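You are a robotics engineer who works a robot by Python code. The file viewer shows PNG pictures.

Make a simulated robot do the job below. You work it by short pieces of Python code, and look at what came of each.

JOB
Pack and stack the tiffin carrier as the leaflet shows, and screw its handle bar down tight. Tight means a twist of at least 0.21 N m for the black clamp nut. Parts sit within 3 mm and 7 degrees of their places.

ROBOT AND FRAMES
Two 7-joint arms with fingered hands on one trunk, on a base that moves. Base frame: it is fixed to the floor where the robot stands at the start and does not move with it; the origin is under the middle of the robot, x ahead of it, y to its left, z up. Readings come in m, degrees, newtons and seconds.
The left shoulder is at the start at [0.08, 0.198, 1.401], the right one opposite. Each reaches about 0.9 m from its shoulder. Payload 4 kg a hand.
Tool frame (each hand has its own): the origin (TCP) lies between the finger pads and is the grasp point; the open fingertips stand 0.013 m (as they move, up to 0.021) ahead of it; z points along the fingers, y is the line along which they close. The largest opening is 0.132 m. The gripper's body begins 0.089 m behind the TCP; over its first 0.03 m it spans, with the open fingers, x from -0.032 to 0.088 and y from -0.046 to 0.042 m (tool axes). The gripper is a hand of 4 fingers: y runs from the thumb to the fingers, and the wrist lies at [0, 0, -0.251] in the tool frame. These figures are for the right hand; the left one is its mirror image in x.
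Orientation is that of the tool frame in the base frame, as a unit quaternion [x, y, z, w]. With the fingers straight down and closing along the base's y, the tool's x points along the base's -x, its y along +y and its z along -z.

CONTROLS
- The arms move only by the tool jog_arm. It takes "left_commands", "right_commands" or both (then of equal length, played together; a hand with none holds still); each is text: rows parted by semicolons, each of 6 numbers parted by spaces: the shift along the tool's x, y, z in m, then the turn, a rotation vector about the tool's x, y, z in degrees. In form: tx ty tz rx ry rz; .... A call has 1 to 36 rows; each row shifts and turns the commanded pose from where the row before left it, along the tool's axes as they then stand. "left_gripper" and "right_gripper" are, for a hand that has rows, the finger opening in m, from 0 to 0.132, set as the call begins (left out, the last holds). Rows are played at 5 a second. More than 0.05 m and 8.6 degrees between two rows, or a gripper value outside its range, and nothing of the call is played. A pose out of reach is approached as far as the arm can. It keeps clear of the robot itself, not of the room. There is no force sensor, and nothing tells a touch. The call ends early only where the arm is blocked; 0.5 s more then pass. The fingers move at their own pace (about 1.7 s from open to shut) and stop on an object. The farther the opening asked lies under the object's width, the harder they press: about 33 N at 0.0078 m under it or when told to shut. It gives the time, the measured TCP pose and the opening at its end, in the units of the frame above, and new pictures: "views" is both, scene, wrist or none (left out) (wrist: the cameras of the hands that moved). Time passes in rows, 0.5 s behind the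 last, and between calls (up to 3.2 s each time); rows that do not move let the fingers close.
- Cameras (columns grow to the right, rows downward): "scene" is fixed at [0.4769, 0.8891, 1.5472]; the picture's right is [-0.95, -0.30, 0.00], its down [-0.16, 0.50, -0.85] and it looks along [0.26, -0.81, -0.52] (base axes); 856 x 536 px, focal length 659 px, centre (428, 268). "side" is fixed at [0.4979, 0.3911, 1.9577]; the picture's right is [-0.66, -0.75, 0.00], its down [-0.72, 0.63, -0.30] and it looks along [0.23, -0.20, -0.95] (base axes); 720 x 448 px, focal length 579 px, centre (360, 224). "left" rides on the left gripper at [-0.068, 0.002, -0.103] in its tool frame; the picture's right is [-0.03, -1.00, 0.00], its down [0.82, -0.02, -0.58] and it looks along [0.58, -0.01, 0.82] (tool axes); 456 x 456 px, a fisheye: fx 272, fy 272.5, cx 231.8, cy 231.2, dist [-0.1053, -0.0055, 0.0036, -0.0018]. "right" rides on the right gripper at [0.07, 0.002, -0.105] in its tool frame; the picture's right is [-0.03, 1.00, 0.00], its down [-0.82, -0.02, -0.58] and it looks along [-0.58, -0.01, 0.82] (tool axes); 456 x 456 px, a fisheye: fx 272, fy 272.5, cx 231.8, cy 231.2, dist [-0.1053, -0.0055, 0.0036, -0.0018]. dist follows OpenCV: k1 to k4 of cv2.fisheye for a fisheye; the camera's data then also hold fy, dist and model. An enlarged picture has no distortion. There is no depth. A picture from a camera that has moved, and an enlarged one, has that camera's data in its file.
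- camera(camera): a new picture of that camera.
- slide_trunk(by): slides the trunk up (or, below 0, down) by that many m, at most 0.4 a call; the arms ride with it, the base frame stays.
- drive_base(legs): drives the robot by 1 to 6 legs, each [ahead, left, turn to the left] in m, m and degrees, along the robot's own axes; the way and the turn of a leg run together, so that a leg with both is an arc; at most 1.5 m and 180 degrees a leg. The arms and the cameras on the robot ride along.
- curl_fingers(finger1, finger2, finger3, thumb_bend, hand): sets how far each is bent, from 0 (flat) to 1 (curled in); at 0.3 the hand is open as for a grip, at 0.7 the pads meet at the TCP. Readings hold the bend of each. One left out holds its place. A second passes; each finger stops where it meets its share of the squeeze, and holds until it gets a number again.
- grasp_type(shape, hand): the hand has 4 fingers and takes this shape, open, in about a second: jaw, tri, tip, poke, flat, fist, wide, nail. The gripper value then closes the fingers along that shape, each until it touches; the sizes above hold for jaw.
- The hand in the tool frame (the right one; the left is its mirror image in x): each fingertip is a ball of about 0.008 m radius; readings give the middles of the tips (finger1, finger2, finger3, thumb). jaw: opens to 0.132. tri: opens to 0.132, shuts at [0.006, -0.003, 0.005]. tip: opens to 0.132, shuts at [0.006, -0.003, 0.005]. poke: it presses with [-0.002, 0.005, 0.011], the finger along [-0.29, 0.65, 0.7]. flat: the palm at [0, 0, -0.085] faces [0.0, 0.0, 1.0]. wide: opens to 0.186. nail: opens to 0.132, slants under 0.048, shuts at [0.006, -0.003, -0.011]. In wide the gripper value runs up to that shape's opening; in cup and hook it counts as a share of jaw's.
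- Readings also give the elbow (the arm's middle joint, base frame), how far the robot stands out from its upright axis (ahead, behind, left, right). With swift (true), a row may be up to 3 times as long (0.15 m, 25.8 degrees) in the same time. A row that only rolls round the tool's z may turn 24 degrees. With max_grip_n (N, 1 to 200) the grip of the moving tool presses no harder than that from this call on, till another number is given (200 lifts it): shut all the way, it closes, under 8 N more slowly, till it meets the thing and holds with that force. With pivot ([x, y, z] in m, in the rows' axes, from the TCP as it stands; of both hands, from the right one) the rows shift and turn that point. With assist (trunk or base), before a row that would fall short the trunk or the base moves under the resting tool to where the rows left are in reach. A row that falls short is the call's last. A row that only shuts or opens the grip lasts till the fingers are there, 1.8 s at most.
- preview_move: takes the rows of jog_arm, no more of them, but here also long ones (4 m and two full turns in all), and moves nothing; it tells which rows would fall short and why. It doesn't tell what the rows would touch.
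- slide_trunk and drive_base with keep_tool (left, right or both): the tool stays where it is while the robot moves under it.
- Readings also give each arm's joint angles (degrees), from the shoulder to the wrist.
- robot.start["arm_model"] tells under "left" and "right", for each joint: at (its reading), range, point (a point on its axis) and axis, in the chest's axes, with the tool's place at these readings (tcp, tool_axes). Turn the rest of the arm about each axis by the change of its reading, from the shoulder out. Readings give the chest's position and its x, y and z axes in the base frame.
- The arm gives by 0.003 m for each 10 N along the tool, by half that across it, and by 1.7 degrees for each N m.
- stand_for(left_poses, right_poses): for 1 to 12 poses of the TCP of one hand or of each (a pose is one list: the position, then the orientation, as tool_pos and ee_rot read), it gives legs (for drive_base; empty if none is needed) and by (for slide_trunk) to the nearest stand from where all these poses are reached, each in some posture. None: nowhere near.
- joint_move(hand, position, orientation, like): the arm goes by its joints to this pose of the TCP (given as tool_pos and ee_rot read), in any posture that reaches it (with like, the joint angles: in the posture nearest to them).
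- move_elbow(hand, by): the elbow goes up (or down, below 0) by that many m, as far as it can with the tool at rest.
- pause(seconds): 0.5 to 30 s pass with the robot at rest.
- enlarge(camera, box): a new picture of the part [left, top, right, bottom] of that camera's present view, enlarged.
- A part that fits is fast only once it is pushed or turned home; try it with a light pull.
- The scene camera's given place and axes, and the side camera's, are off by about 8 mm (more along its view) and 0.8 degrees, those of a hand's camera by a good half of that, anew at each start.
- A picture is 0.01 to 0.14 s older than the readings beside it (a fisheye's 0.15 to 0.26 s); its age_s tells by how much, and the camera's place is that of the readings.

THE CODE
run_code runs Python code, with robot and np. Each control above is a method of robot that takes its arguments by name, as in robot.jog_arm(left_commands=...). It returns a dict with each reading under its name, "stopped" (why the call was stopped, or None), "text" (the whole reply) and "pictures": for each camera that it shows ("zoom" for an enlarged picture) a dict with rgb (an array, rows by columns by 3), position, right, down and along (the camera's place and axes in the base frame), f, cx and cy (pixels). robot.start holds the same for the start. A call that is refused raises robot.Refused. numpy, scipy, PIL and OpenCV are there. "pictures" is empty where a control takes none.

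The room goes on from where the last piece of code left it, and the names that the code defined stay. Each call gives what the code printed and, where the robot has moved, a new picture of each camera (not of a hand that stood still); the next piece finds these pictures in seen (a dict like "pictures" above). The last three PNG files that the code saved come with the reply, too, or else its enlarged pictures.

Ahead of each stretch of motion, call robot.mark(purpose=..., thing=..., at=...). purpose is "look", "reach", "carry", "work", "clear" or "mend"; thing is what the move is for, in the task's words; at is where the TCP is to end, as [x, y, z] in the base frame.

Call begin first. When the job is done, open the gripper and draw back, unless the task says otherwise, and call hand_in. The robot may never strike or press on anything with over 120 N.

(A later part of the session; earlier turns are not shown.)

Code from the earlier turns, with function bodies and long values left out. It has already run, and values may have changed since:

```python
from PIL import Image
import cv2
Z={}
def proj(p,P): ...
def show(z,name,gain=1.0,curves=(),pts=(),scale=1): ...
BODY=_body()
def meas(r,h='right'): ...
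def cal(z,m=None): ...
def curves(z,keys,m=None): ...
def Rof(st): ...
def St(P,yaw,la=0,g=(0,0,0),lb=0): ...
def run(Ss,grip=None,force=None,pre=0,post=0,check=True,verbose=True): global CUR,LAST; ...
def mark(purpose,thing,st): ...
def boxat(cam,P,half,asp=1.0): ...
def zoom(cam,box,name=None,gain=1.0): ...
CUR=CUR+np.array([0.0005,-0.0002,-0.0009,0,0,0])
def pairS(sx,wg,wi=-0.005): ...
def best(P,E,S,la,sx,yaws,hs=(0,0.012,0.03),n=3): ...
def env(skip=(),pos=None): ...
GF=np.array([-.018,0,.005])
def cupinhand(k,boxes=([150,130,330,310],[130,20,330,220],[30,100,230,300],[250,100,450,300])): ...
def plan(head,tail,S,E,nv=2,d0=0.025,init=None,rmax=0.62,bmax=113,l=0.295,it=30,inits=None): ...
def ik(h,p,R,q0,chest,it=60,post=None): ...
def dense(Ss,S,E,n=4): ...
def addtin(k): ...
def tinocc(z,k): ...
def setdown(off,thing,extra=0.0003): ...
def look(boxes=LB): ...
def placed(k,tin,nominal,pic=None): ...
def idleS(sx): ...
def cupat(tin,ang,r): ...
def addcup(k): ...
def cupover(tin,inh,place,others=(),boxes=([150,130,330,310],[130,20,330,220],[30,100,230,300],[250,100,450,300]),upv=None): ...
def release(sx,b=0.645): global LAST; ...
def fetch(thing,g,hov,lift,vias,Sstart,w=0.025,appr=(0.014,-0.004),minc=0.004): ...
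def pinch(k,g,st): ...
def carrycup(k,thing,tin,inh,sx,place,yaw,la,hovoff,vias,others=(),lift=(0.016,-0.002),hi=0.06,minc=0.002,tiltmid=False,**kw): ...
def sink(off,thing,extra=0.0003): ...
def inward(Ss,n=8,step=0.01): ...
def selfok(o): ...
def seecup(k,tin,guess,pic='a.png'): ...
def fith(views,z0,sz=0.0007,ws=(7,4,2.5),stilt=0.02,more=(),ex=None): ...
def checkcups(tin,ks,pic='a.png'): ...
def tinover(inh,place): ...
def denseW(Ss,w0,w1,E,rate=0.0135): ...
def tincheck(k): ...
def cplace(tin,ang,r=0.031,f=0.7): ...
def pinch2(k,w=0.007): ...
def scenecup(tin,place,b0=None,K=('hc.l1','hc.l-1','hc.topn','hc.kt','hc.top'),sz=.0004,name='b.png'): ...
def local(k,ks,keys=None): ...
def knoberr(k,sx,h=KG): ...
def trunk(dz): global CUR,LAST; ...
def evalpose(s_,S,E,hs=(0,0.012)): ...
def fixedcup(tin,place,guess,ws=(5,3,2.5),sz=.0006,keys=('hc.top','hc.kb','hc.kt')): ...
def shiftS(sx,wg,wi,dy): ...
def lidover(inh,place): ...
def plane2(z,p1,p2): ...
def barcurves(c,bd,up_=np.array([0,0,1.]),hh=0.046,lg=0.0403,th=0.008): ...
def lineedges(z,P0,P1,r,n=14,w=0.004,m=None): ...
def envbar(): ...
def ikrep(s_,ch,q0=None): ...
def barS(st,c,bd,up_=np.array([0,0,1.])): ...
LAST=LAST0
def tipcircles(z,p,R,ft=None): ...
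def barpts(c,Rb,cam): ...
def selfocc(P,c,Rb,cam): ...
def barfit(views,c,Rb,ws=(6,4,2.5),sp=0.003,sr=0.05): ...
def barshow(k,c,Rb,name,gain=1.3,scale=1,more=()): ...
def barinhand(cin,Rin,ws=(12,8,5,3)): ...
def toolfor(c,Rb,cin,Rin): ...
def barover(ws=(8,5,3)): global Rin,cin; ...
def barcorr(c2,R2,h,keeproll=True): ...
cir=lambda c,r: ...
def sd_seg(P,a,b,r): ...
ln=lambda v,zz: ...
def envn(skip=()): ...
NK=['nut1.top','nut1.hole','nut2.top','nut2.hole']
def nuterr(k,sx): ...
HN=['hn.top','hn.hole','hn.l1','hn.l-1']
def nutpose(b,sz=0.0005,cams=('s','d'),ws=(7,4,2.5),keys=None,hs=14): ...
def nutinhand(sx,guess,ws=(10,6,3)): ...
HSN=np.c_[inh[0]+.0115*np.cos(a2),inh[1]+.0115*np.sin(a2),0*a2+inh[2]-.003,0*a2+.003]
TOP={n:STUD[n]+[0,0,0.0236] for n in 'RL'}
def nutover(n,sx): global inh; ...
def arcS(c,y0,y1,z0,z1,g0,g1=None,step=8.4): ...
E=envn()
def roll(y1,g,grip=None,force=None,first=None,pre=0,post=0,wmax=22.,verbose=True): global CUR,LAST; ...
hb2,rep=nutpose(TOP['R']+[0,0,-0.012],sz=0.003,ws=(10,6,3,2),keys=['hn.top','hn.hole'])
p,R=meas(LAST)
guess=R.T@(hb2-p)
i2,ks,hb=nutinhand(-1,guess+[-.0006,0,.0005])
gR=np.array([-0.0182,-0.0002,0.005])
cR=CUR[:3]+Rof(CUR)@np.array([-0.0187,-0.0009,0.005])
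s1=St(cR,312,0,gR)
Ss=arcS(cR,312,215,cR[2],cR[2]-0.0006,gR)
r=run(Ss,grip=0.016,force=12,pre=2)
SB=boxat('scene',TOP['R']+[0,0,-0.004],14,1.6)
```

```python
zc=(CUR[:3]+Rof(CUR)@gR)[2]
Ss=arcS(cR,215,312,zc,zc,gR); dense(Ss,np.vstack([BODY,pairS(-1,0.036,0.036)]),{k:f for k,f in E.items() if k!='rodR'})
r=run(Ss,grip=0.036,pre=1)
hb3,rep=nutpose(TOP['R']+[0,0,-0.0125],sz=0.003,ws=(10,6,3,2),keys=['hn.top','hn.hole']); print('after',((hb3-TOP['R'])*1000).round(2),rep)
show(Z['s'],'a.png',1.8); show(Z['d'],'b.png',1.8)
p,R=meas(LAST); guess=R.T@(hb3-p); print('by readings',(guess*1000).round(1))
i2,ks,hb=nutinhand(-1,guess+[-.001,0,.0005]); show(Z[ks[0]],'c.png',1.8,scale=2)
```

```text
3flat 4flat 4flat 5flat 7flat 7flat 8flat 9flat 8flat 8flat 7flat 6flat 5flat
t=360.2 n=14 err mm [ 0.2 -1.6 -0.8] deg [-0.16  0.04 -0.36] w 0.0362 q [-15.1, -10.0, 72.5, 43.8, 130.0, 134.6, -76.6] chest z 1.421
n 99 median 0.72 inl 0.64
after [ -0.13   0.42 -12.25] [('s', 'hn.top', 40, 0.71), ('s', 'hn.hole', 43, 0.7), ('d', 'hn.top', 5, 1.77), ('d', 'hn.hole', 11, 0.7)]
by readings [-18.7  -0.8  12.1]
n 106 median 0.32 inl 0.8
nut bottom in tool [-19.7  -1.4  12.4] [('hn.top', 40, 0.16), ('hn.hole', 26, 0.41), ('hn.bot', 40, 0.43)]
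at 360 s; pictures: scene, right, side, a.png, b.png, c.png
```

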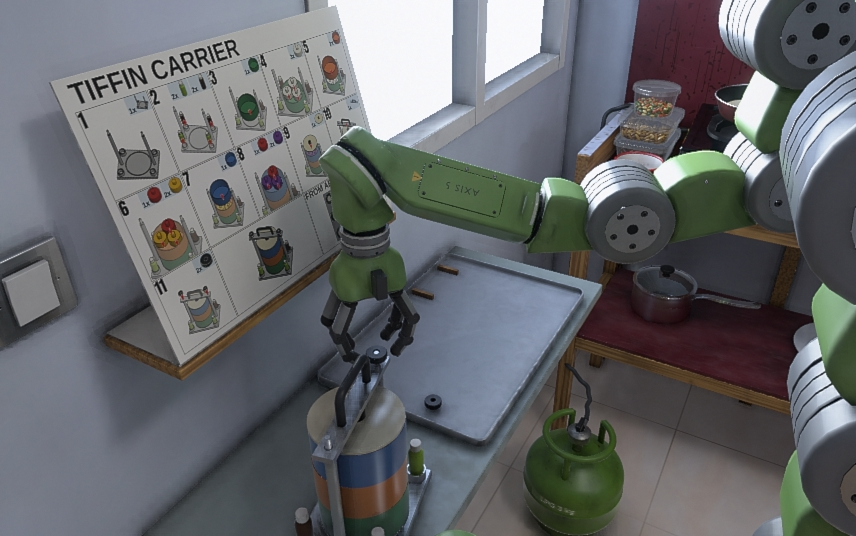

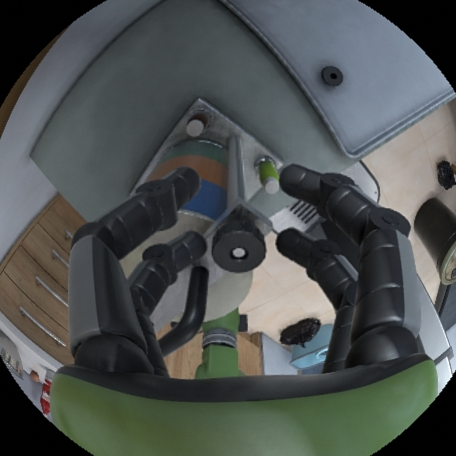

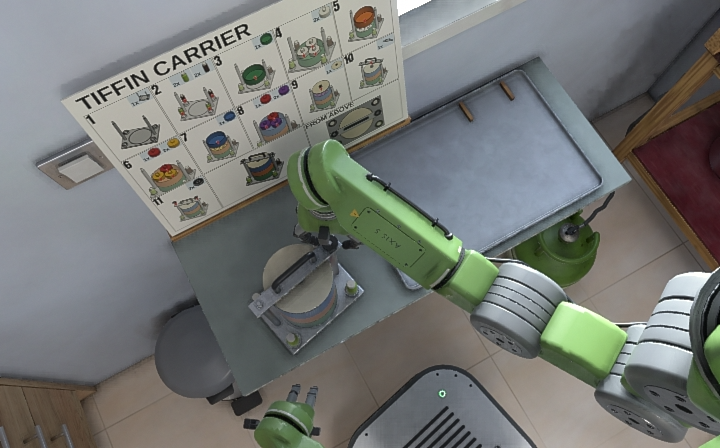

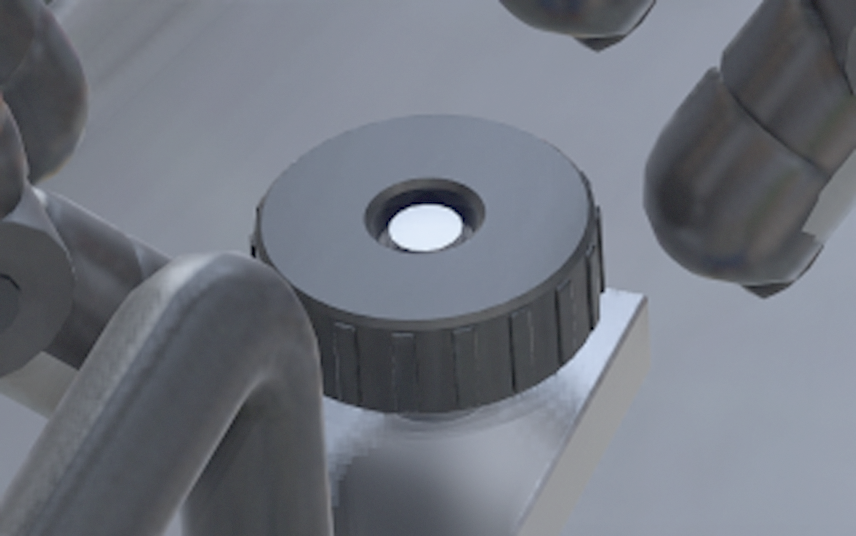

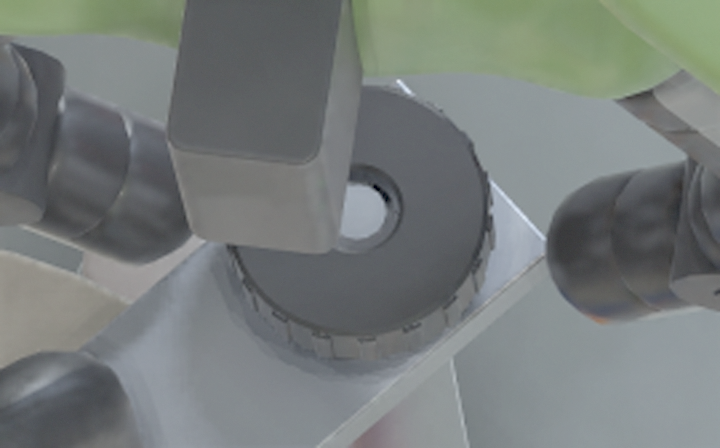

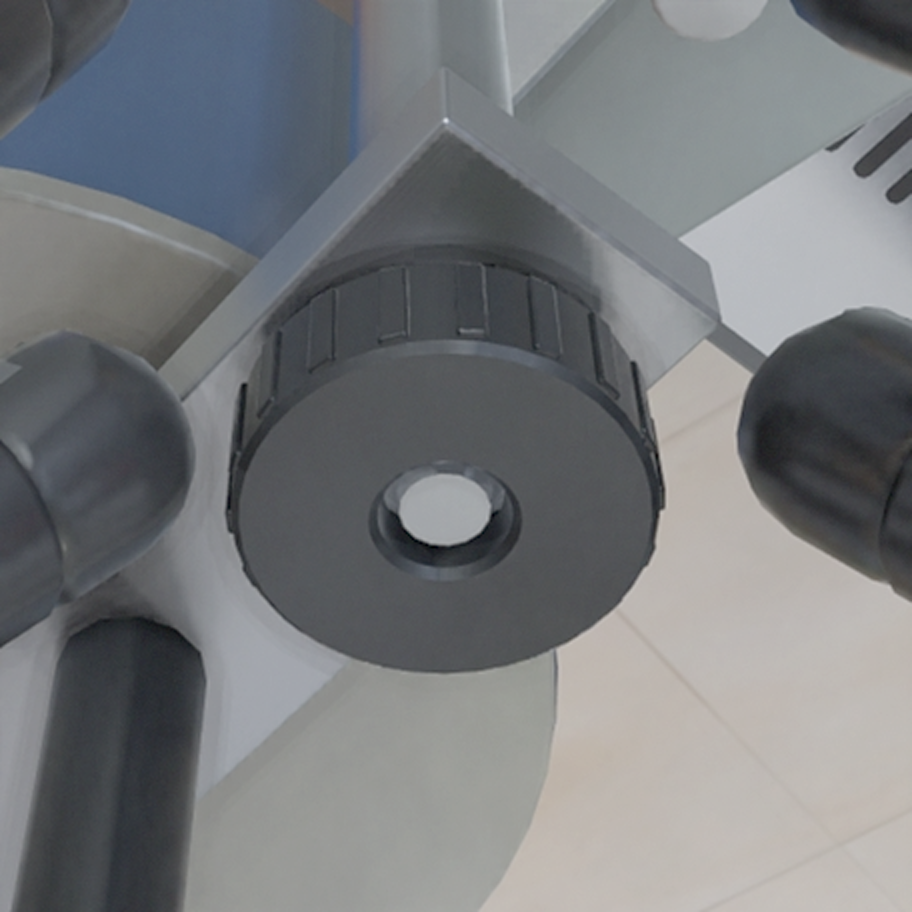

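```python
from scipy.ndimage import gaussian_filter1d
def nutread(n,name=None):
    """height of the nut's top over the stud's top (scene cam, edges along the middle) and rib phase"""
    z=zoom('scene',SBs[n]); q=cal(z); g=z['rgb'].astype(float).mean(2); return z,q,g
SBs={'R':SB,'L':boxat('scene',TOP['L']+[0,0,-0.004],15,1.6)}
def prof(z,x0=405,x1=447):
    g=z['rgb'].astype(float).mean(2); pr=np.log(g[:,x0:x1].mean(1)+5); d=gaussian_filter1d(pr,1.3,order=1); out=[]
    for i in range(2,len(d)-2):
        a=abs(d[i])
        if a>0.012 and a>=abs(d[i-1]) and a>abs(d[i+1]):
            y0,y1,y2=np.abs(d[i-1:i+2]); out.append((round(float(i+0.5*(y0-y2)/(y0-2*y1+y2)),1),round(float(d[i]),3)))
    return out
z=zoom('scene',SB); print(prof(z)); q=cal(z); print(proj(q,TOP['R']),proj(q,TOP['R']+[0,0,-0.001]))
HIST=[z]
CA={'R':(np.array([0.7510,0.2652]),np.array([0.7505,0.2646]))}; YA={'R':(313,213)}; GG={'R':gR}
def arc2(n,fwd,z0,z1,y0=None,y1=None,step=8.4):
    a,b=YA[n]; y0=(a if fwd else b) if y0 is None else y0; y1=(b if fwd else a) if y1 is None else y1
    d=abs(y1-y0); k=max(2,int(np.ceil(d/step+0.9))); w=np.ones(k); w[0]=w[-1]=0.55; t=np.r_[0,np.cumsum(w)]/w.sum(); out=[]
    for u in t:
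        y=y0+(y1-y0)*u; v=(a-y)/(a-b); c=CA[n][0]*(1-v)+CA[n][1]*v; out.append(St([c[0],c[1],z0+(z1-z0)*u],y,0,GG[n]))
    out=np.array(out); out[0]=CUR; return out
def tipz(n): return (CUR[:3]+Rof(CUR)@GG[n])[2]
def cycle(n,force=12,grip=0.016,back=True):
    z0=tipz(n); r=run(arc2(n,1,z0,z0-0.00035,y0=CUR[3]),grip=grip,force=force,pre=2,check=False); tips=r['right_fingertips']
    zh=zoom('right',[165,150,315,300] if GG[n][0]<0 else [165,110,315,260])
    if back:
        z1=tipz(n); r=run(arc2(n,0,z1,max(z1,1.0034)),grip=0.036,pre=1,check=False)
    return zh,tips
mark('work','black clamp nut (right stud): screw it down',St(np.r_[CA['R'][1],1.003],213,0,gR))
for i in range(2):
    zh,tips=cycle('R'); z=zoom('scene',SB); HIST.append(z); print(tips[1:3],prof(z))
show(z,'a.png',1.8); show(zh,'b.png',1.8)
```

```text
[(114.2, -0.047), (178.4, -0.178), (189.2, -0.192), (199.9, -0.034), (204.1, 0.642), (249.8, -0.256), (254.0, 0.085), (319.3, -0.154), (329.3, -0.105), (333.2, 0.03), (336.4, -0.029), (412.3, 0.135), (420.5, 0.099), (431.2, 0.053), (439.3, 0.022), (470.0, -0.013), (472.8, -0.013), (480.6, -0.014), (487.3, -0.012)]
[[425.2758 225.9424]] [[425.9233 235.5412]]
t=364.7 n=15 err mm [ 0.5 -1.5 -1.8] deg [-0.12  0.    0.  ] w 0.019 q [-16.8, -11.0, 61.3, 62.6, 119.7, 148.2, 13.6] chest z 1.4186
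t=368.6 n=14 err mm [ 1.4 -2.4 -0.9] deg [-0.03 -0.32 -0.14] w 0.0361 q [-15.4, -10.0, 73.2, 42.8, 130.0, 134.1, -77.1] chest z 1.4186
[[-0.0181, 0.0183, 0.0049], [-0.0173, -0.0179, 0.0053]] [(117.4, -0.031), (181.3, -0.195), (192.0, -0.208), (204.0, 0.632), (250.2, -0.284), (255.3, 0.12), (322.2, -0.156), (332.4, -0.123), (336.1, 0.053), (340.1, -0.038), (415.9, 0.109), (419.7, 0.101), (434.2, 0.048), (442.0, 0.022), (471.5, -0.012), (532.7, 0.014)]
t=373.1 n=15 err mm [-0.7 -1.1 -1.2] deg [0.1  0.14 0.08] w 0.0195 q [-16.8, -10.8, 60.2, 63.6, 119.7, 148.2, 13.6] chest z 1.4215
t=377.0 n=14 err mm [-0.4 -2.9 -0.4] deg [-0.03 -0.11 -0.05] w 0.0368 q [-15.3, -9.8, 72.5, 43.5, 129.7, 134.7, -77.6] chest z 1.4215
[[-0.0173, 0.0182, 0.0052], [-0.0178, -0.0178, 0.0042]] [(121.4, -0.032), (184.3, -0.18), (194.9, -0.178), (204.1, 0.623), (250.2, -0.277), (259.1, 0.099), (325.2, -0.159), (335.1, -0.108), (338.7, 0.027), (342.0, -0.044), (420.2, 0.216), (425.4, -0.015), (437.5, 0.047), (445.0, 0.017), (459.7, -0.013), (463.0, -0.013), (474.4, -0.016), (483.0, -0.014), (487.8, -0.013)]
at 377 s; pictures: scene, side, a.png, b.png
```

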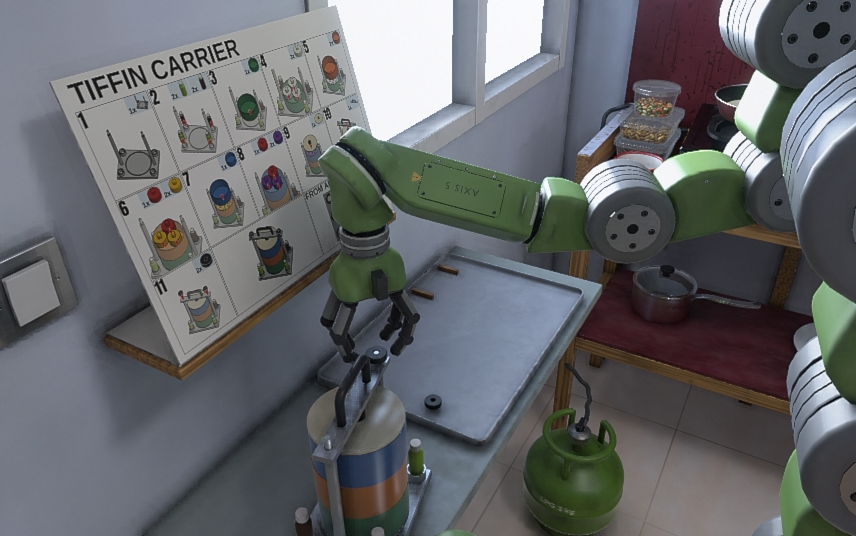

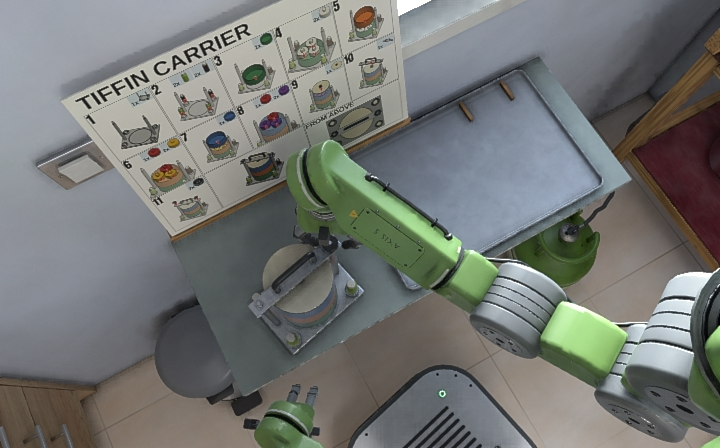

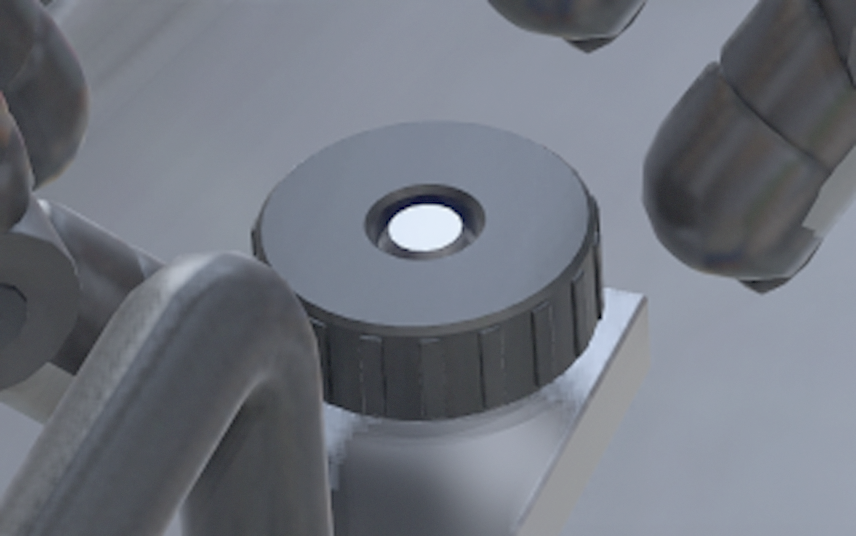

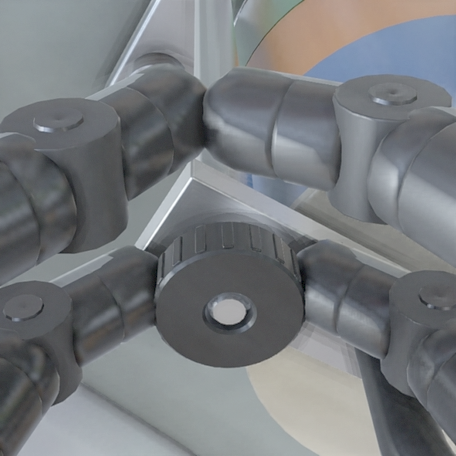

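```python
def edge_at(z,y,sgn,w=2.5,x0=405,x1=447):
    c=[(abs(d),e) for e,d in prof(z,x0,x1) if abs(e-y)<=w and d*sgn>0]; return max(c)[1] if c else None
FRONT={'R':325.2}
def cycle(n,force=12,grip=0.016,back=True,zmin=1.0036):
    z0=tipz(n); r=run(arc2(n,1,z0,z0-0.0003,y0=CUR[3]),grip=grip,force=force,pre=2,check=False); tips=r['right_fingertips']
    zh=zoom('right',[165,150,315,300] if GG[n][0]<0 else [165,110,315,260])
    if back:
        z1=tipz(n); r=run(arc2(n,0,z1,max(z1,zmin)),grip=0.036,pre=1,check=False)
    return zh,tips
for i in range(5):
    zh,tips=cycle('R'); z=zoom('scene',SB); HIST.append(z); e=edge_at(z,FRONT['R']+2,-1,3); st_=edge_at(z,204.1,1,4); print('front',e,'stud',st_,tips[1:3]); d=e-FRONT['R']; FRONT['R']=e
    if d<2.3 or abs(st_-204.1)>1: break
show(z,'a.png',1.8); show(zh,'b.png',1.8); z=zoom('right',[165,150,315,300],'c.png',1.8)
```

```text
t=381.5 n=15 err mm [ 1.8 -2.8 -0.8] deg [-0.12  0.05 -0.25] w 0.0154 q [-16.8, -10.6, 60.3, 63.4, 119.2, 148.6, 13.5] chest z 1.4198
t=385.2 n=14 err mm [ 1.3 -1.8 -0.2] deg [-0.03 -0.01 -0.26] w 0.035 q [-15.3, -10.2, 74.7, 40.9, 131.1, 133.0, -76.5] chest z 1.4206
front 327.9 stud 204.1 [[-0.0183, 0.0189, 0.006], [-0.0177, -0.0182, 0.006]]
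t=389.3 n=15 err mm [ 0.6 -0.2  0.6] deg [-0.23 -0.14 -0.08] w 0.0164 q [-16.8, -10.7, 61.0, 62.6, 119.3, 148.5, 13.6] chest z 1.4205
t=393.0 n=14 err mm [ 0.3 -2.1  0.7] deg [-0.13  0.2  -0.16] w 0.036 q [-15.2, -10.4, 75.4, 40.4, 131.0, 133.2, -76.5] chest z 1.4184
front 330.9 stud 204.2 [[-0.0186, 0.0176, 0.0055], [-0.0178, -0.0177, 0.0057]]
t=397.2 n=15 err mm [ 0.4 -1.3  0.6] deg [-0.12  0.14  0.08] w 0.0186 q [-16.8, -11.0, 61.4, 62.7, 119.5, 148.4, 13.6] chest z 1.4184
t=401.1 n=14 err mm [ 0.2 -1.8  0.4] deg [-0.03 -0.21 -0.09] w 0.0373 q [-15.4, -10.5, 75.9, 39.9, 130.8, 133.0, -76.3] chest z 1.4178
front 334.5 stud 204.4 [[-0.0188, 0.018, 0.0051], [-0.018, -0.0186, 0.0049]]
t=405.6 n=15 err mm [ 1.1 -1.5  0.2] deg [-0.01  0.08 -0.14] w 0.0164 q [-16.9, -11.4, 62.2, 62.2, 119.5, 148.3, 13.7] chest z 1.4178
t=409.2 n=14 err mm [ 1.  -0.9 -0.2] deg [ 0.08 -0.09  0.21] w 0.0358 q [-15.5, -9.6, 73.9, 41.1, 130.6, 133.5, -76.8] chest z 1.4206
front 337.3 stud 204.4 [[-0.0179, 0.0178, 0.0065], [-0.0175, -0.0182, 0.0058]]
t=413.3 n=15 err mm [-0.2 -0.6 -0.6] deg [-0.01  0.    0.  ] w 0.0186 q [-16.9, -10.5, 60.1, 63.4, 119.3, 148.6, 13.5] chest z 1.4204
t=417.2 n=14 err mm [ 0.8 -0.9  0.7] deg [ 0.23 -0.06 -0.15] w 0.0368 q [-15.3, -10.2, 74.6, 41.1, 130.9, 133.1, -76.7] chest z 1.4192
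front 340.8 stud 204.4 [[-0.018, 0.0175, 0.0056], [-0.0182, -0.0191, 0.0051]]
at 417 s; pictures: scene, side, a.png, b.png, c.png
```

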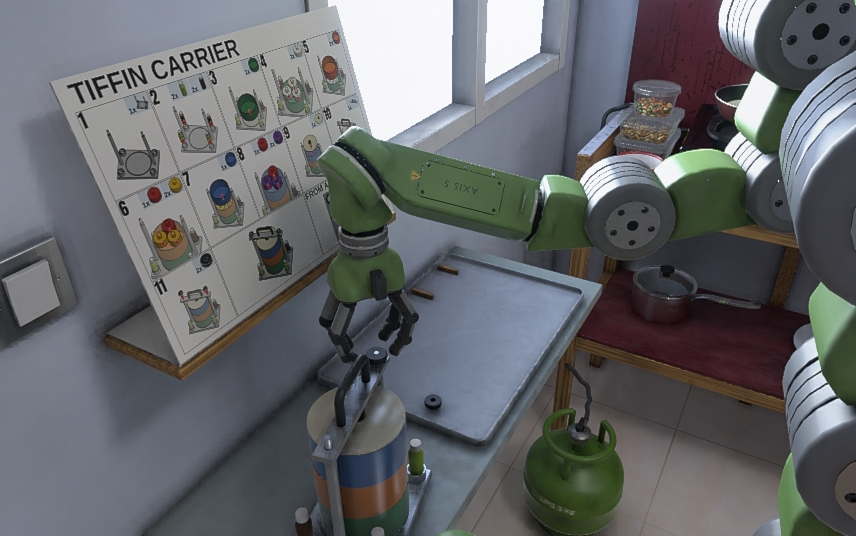

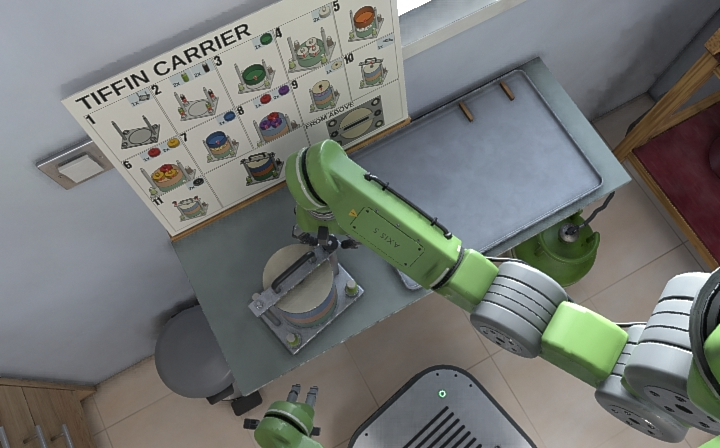

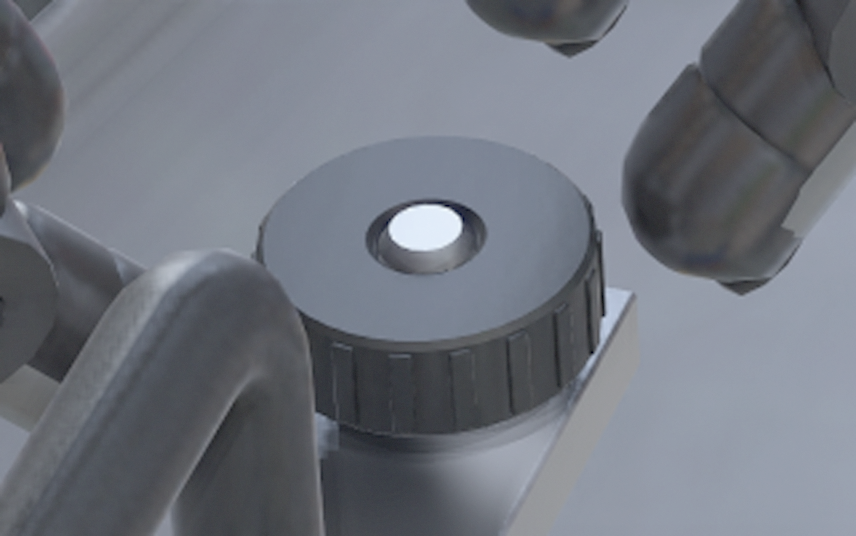

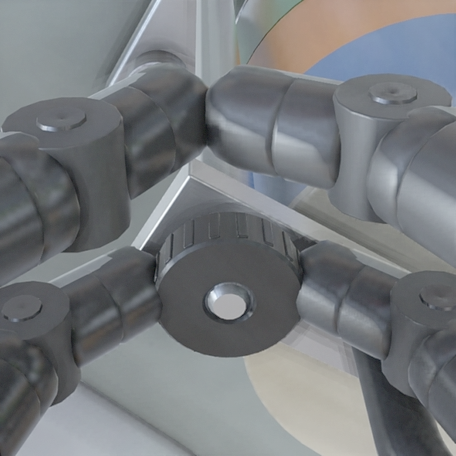

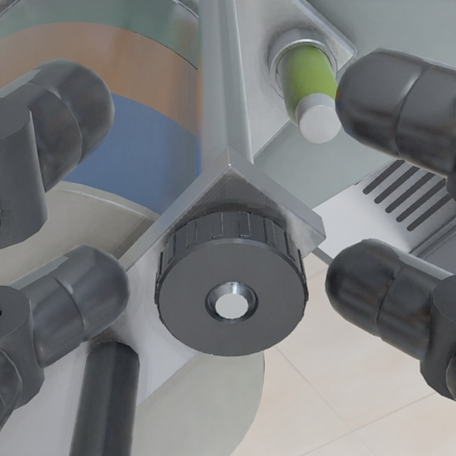

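```python
ims=[np.clip(255*(h['rgb'][230:470,480:800]/255.)**(1/1.8),0,255).astype(np.uint8) for h in HIST]; print(len(ims))
Image.fromarray(np.vstack([np.hstack(ims[:4]),np.hstack(ims[4:8])])).save('a.png')
z=zoom('scene',boxat('scene',TOP['R']+[0,0.02,-0.008],32,1.6),'b.png',1.8)
print(LAST['right_fingertips'],meas(LAST)[0],CUR)
```

```text
8
[[0.0181, 0.0255, 0.0051], [-0.0181, 0.0266, 0.0047], [-0.018, -0.0266, 0.0052], [0.018, -0.0253, 0.0053]] [0.7641 0.2509 1.0093] [  0.7633   0.2518   1.0086 313.       0.       0.    ]
at 417 s; pictures: a.png, b.png
```

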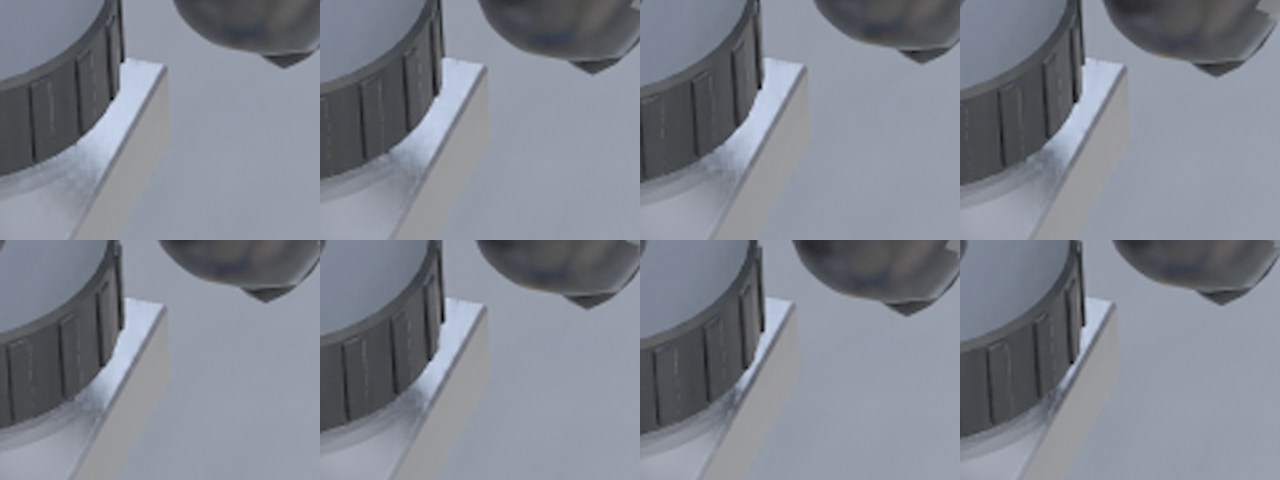

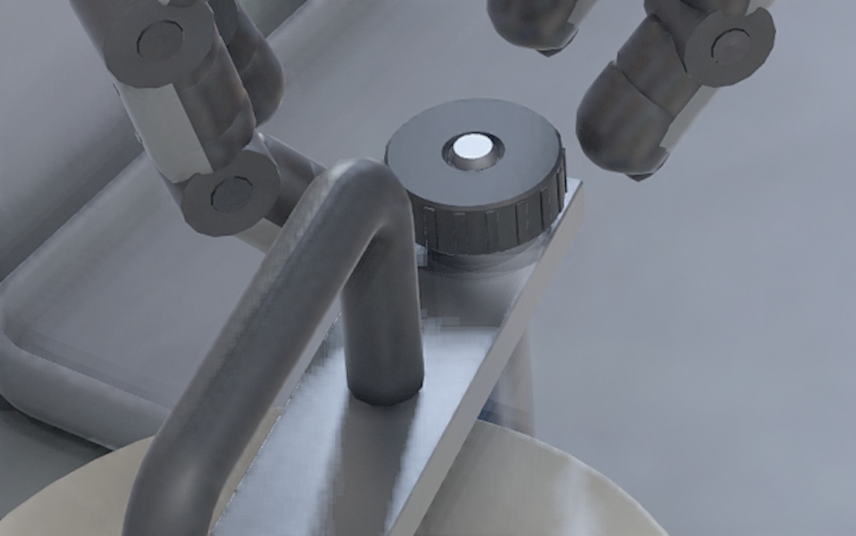

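```python
YA['R']=(314,215)
def cycle(n,force=12,grip=0.016,back=True,zmin=1.0042):
    z0=tipz(n); r=run(arc2(n,1,z0,max(z0-0.0003,zmin-0.0003),y0=CUR[3]),grip=grip,force=force,pre=2,check=False); tips=r['right_fingertips']
    zh=zoom('right',[165,150,315,300] if GG[n][0]<0 else [165,110,315,260])
    if back:
        z1=tipz(n); r=run(arc2(n,0,z1,max(z1,zmin)),grip=0.036,pre=1,check=False)
    return zh,tips
for i in range(5):
    zh,tips=cycle('R'); z=zoom('scene',SB); HIST.append(z); e=edge_at(z,FRONT['R']+2,-1,3); st_=edge_at(z,204.1,1,4); print('front',e,'stud',st_,tips[1:3]); d=e-FRONT['R']; FRONT['R']=e
    if d<2.3 or abs(st_-204.1)>1: break
show(z,'a.png',1.8); show(zh,'b.png',1.8); z=zoom('right',[165,150,315,300],'c.png',1.8)
```

```text
t=421.3 n=15 err mm [ 0.3 -0.9 -0.4] deg [ 0.02  0.15 -0.29] w 0.0161 q [-16.9, -11.2, 61.1, 63.1, 119.7, 148.0, 12.0] chest z 1.42
t=425.0 n=14 err mm [ 0.5  0.  -1.2] deg [0.1  0.11 0.04] w 0.0358 q [-15.4, -10.1, 75.1, 40.2, 131.0, 133.2, -77.5] chest z 1.4194
front 343.5 stud 205.1 [[-0.0179, 0.0178, 0.0064], [-0.018, -0.0193, 0.0055]]
t=429.1 n=15 err mm [ 0.4 -0.3  0.3] deg [-0.45  0.08 -0.14] w 0.0169 q [-16.9, -11.1, 61.5, 62.7, 119.5, 148.3, 12.1] chest z 1.4191
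t=432.9 n=14 err mm [ 2.1 -0.1 -0.5] deg [-0.26 -0.    0.  ] w 0.0361 q [-15.4, -10.1, 75.4, 40.0, 130.9, 133.1, -77.2] chest z 1.4176
front 346.4 stud 205.1 [[-0.0179, 0.0185, 0.0062], [-0.0183, -0.0174, 0.0059]]
t=437.2 n=15 err mm [ 1.7  0.7 -0.6] deg [-0.31 -0.07 -0.22] w 0.0171 q [-17.1, -11.3, 62.1, 62.1, 119.1, 148.4, 11.9] chest z 1.4194
t=440.9 n=14 err mm [ 0.1 -0.9 -0.2] deg [-0.16 -0.06 -0.15] w 0.0361 q [-15.5, -10.3, 75.5, 40.3, 130.8, 133.3, -77.3] chest z 1.4178
front 349.3 stud 205.0 [[-0.0184, 0.0179, 0.0063], [-0.0181, -0.0185, 0.006]]
t=445.0 n=15 err mm [ 1.5 -0.8 -0.7] deg [-0.45  0.18 -0.18] w 0.0157 q [-16.9, -11.2, 61.8, 62.6, 119.4, 148.4, 12.0] chest z 1.4175
t=448.7 n=14 err mm [ 0.6 -1.5 -1.4] deg [-0.01  0.11  0.04] w 0.0353 q [-15.4, -9.8, 73.5, 42.0, 130.5, 133.9, -77.9] chest z 1.4197
front 351.9 stud 205.0 [[-0.0178, 0.0182, 0.0063], [-0.018, -0.0191, 0.0057]]
t=452.8 n=15 err mm [ 1.  -0.   0.2] deg [ 0.17  0.26 -0.32] w 0.0169 q [-17.0, -11.4, 61.9, 62.2, 120.2, 147.3, 12.4] chest z 1.4197
t=456.5 n=14 err mm [ 0.5  0.9 -1.5] deg [-0.05 -0.26  0.02] w 0.0371 q [-15.6, -10.4, 75.5, 40.0, 131.1, 132.6, -76.8] chest z 1.4179
front 352.1 stud 205.0 [[-0.0178, 0.0192, 0.0055], [-0.0181, -0.0203, 0.007]]
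at 457 s; pictures: scene, side, a.png, b.png, c.png
```

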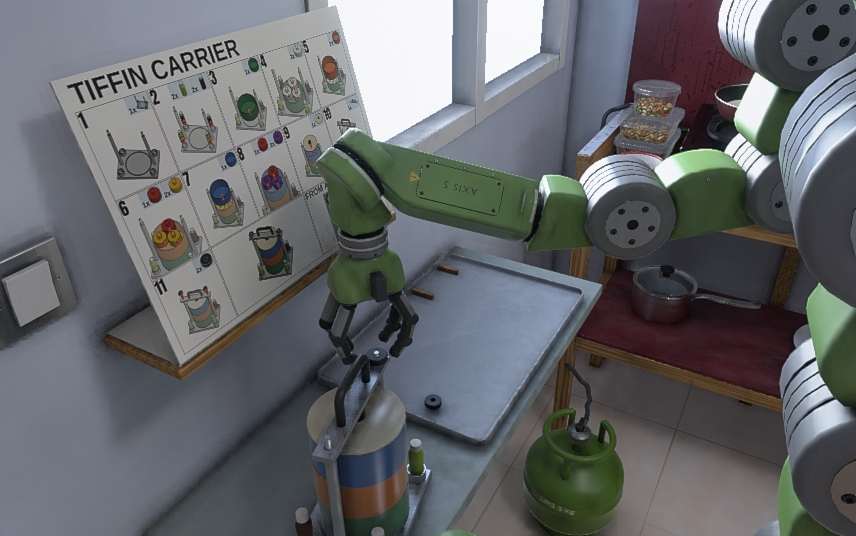

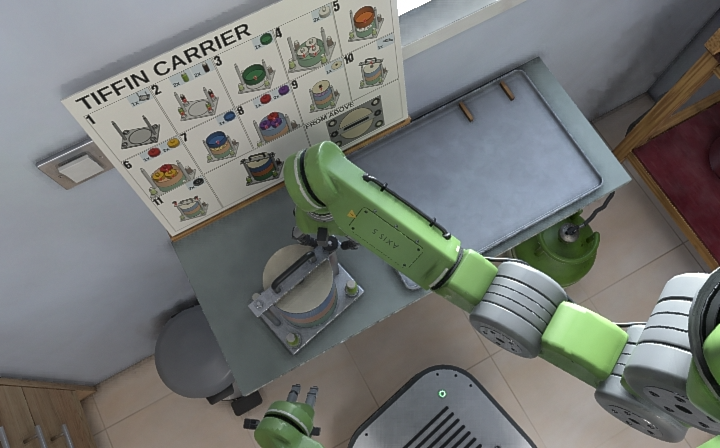

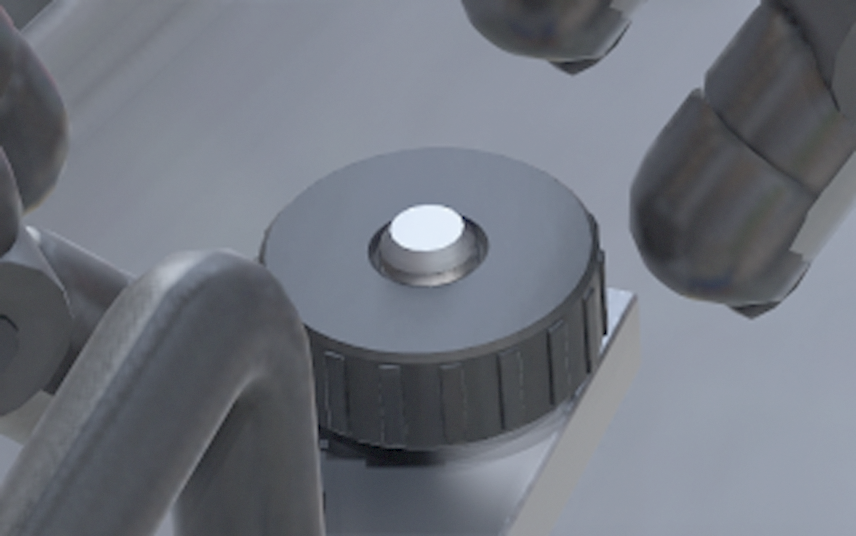

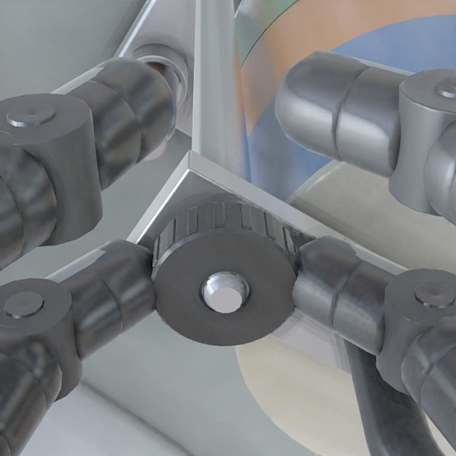

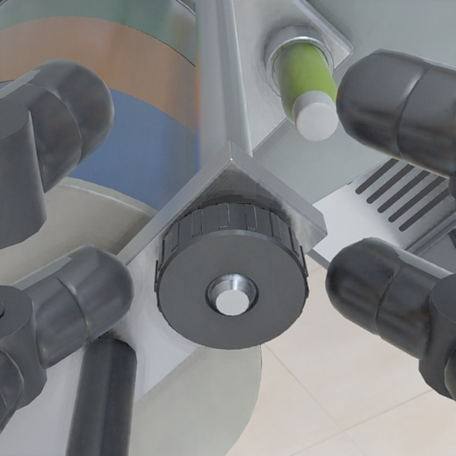

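```python
def ribs(z,c,zt,r=0.01425,a0=None):
    """unwrap the band of ribs on the camera's side; gives bearing, profile"""
    q=cal(z); v=q['position'][:2]-c[:2]; a0=np.degrees(np.arctan2(v[1],v[0])); A=np.arange(-50,50,0.1)+a0; g=z['rgb'].astype(np.float32).mean(2); pr=0
    for dz in np.arange(0.003,0.008,0.0005):
        P=np.c_[c[0]+r*np.cos(np.radians(A)),c[1]+r*np.sin(np.radians(A)),0*A+zt-dz]; uv=proj(q,P)-0.5
        pr=pr+cv2.remap(g,uv[:,0].astype(np.float32)[None],uv[:,1].astype(np.float32)[None],cv2.INTER_LINEAR)[0]
    return A,pr/10
def ribshift(z0,z1,c,zt,lo=-30,hi=45):
    A,p0=ribs(z0,c,zt); A,p1=ribs(z1,c,zt); m=(A-A.mean()>lo)&(A-A.mean()<hi); f=lambda p:(p-gaussian_filter1d(p,40))/gaussian_filter1d(p,40)
    p0,p1=f(p0),f(p1); sh=np.arange(-100,100); cc=[np.corrcoef(p0[m],np.roll(p1,s)[m])[0,1] for s in sh]; i=int(np.argmax(cc)); return round(sh[i]*0.1,1),round(cc[i],2)   # clockwise, mod 20
for a,b in zip(HIST[:-1],HIST[1:]): print(ribshift(a,b,TOP['R'],1.0075),end=' ')
print()
z0=tipz('R'); Ss=arc2('R',1,z0,z0,y0=314,y1=276,step=5); print(len(Ss))
mark('work','black clamp nut (right stud): twist it tight',Ss[-1]); r=run(Ss,grip=0.0,force=200,pre=4,check=False); print(r['right_fingertips'],r['right_bend'])
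HELDPIC=robot.camera(camera='right')['pictures']['right']; HELDR=r
zs=zoom('scene',SB,'a.png',1.8); zh=zoom('right',[150,135,330,315],'b.png',1.8); print(prof(zs))
```

```text
(np.float64(-3.9), np.float64(0.6)) (np.float64(-4.9), np.float64(0.74)) (np.float64(5.5), np.float64(0.71)) (np.float64(-8.2), np.float64(0.82)) (np.float64(-5.4), np.float64(0.84)) (np.float64(3.4), np.float64(0.93)) (np.float64(-4.8), np.float64(0.9)) (np.float64(2.1), np.float64(0.93)) (np.float64(-6.2), np.float64(0.89)) (np.float64(7.9), np.float64(0.8)) (np.float64(7.5), np.float64(0.86)) (np.float64(-7.8), np.float64(0.86)) 
10
t=464.3 n=13 err mm [ 0.4 -0.  -1.3] deg [ 0.97 -0.32  0.02] w 0.0073 q [-15.4, -12.1, 71.6, 48.4, 127.3, 137.9, -43.7] chest z 1.4194
[[0.0186, 0.0057, 0.0037], [-0.0179, 0.017, 0.0042], [-0.0188, -0.0171, 0.0035], [0.0183, -0.0039, 0.0031]] [0.72, 0.65, 0.65, 0.72]
[(3.2, 0.018), (14.8, 0.015), (23.5, -0.015), (55.3, -0.028), (71.4, 0.036), (78.7, 0.029), (87.4, 0.03), (102.8, 0.038), (149.1, -0.109), (204.8, 0.198), (249.5, -0.123), (271.3, -0.082), (277.1, 0.069), (284.5, -0.172), (288.5, 0.066), (294.9, 0.021), (353.8, -0.127), (364.0, -0.13), (367.9, 0.071), (371.3, -0.041), (446.6, 0.089), (450.7, -0.193), (465.6, 0.095), (473.5, 0.033)]
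at 465 s; pictures: scene, right, side, a.png, b.png
```

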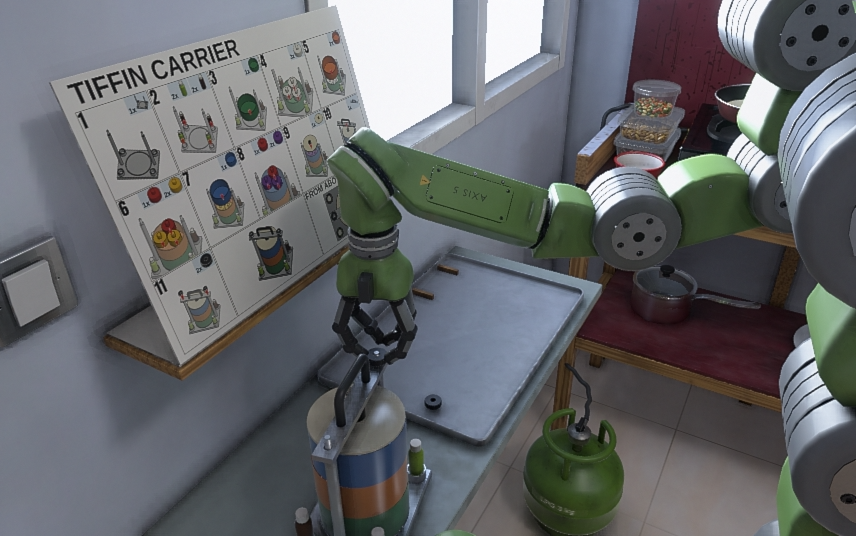

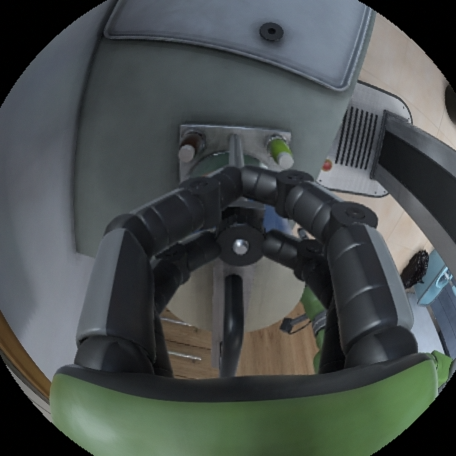

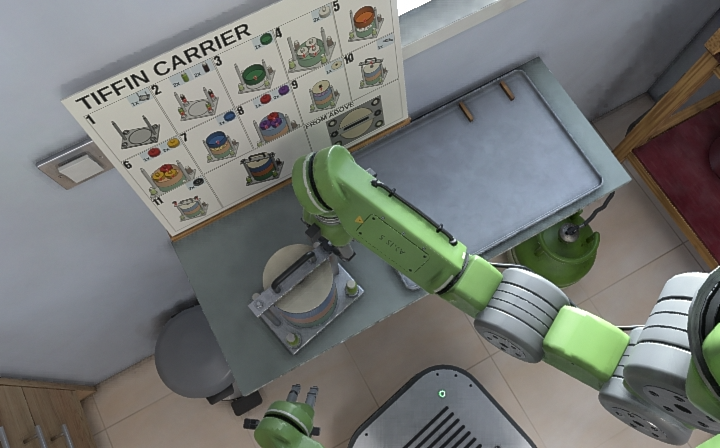

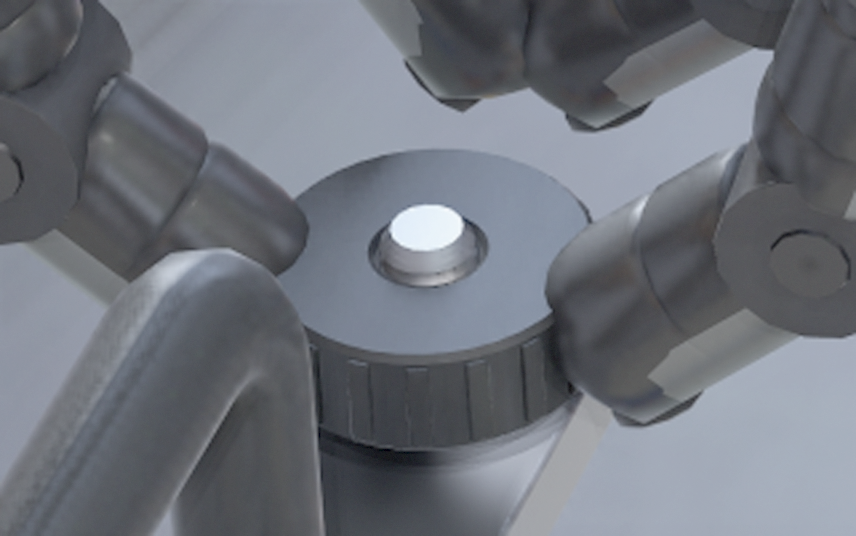

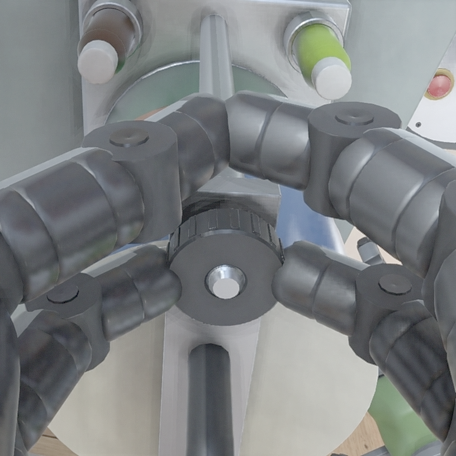

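```python
print('rib shift',ribshift(HIST[-1],zs,TOP['R'],1.006,lo=-30,hi=25))
HB=[[90,0,210,120],[210,0,330,120],[300,60,420,180],[335,180,455,300],[20,120,140,240]]
def patches(): return [zoom('right',b) for b in HB]
PA=patches(); zL=zoom('scene',SBs['L']); show(zL,'c.png',1.6,[cir(TOP['L'],.003)])
r=run(np.array([CUR]),grip=0.040,post=2,check=False); print(r['right_fingertips'])
PB=patches(); zs2=zoom('scene',SB,'a.png',1.8); print(prof(zs2)); print('rib shift',ribshift(HIST[-1],zs2,TOP['R'],1.006,lo=-30,hi=25),ribshift(zs,zs2,TOP['R'],1.006,lo=-30,hi=25))
Image.fromarray(np.vstack([np.hstack([cv2.resize(p['rgb'],(300,300)) for p in PP]) for PP in (PA,PB)])).save('b.png')
```

```text
rib shift (np.float64(-8.6), np.float64(0.85))
t=469.1 n=2 err mm [ 0.8 -0.7  0.5] deg [-0.09 -0.25 -0.07] w 0.0405 q [-15.4, -11.8, 71.5, 48.4, 127.2, 138.2, -43.0] chest z 1.4192
[[0.0183, 0.0285, 0.0044], [-0.0177, 0.0291, 0.005], [-0.0187, -0.0275, 0.0053], [0.0184, -0.0277, 0.0055]]
[(146.9, -0.045), (204.8, 0.197), (249.5, -0.149), (263.7, -0.013), (271.1, -0.08), (277.1, 0.072), (284.4, -0.128), (288.6, 0.04), (294.4, 0.016), (351.9, -0.153), (362.0, -0.126), (365.9, 0.05), (370.6, -0.049), (444.1, 0.067), (449.3, -0.126), (463.9, 0.081), (471.8, 0.04)]
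rib shift (np.float64(-9.6), np.float64(0.87)) (np.float64(-1.0), np.float64(0.92))
at 469 s; pictures: scene, right, side, c.png, a.png, b.png
```

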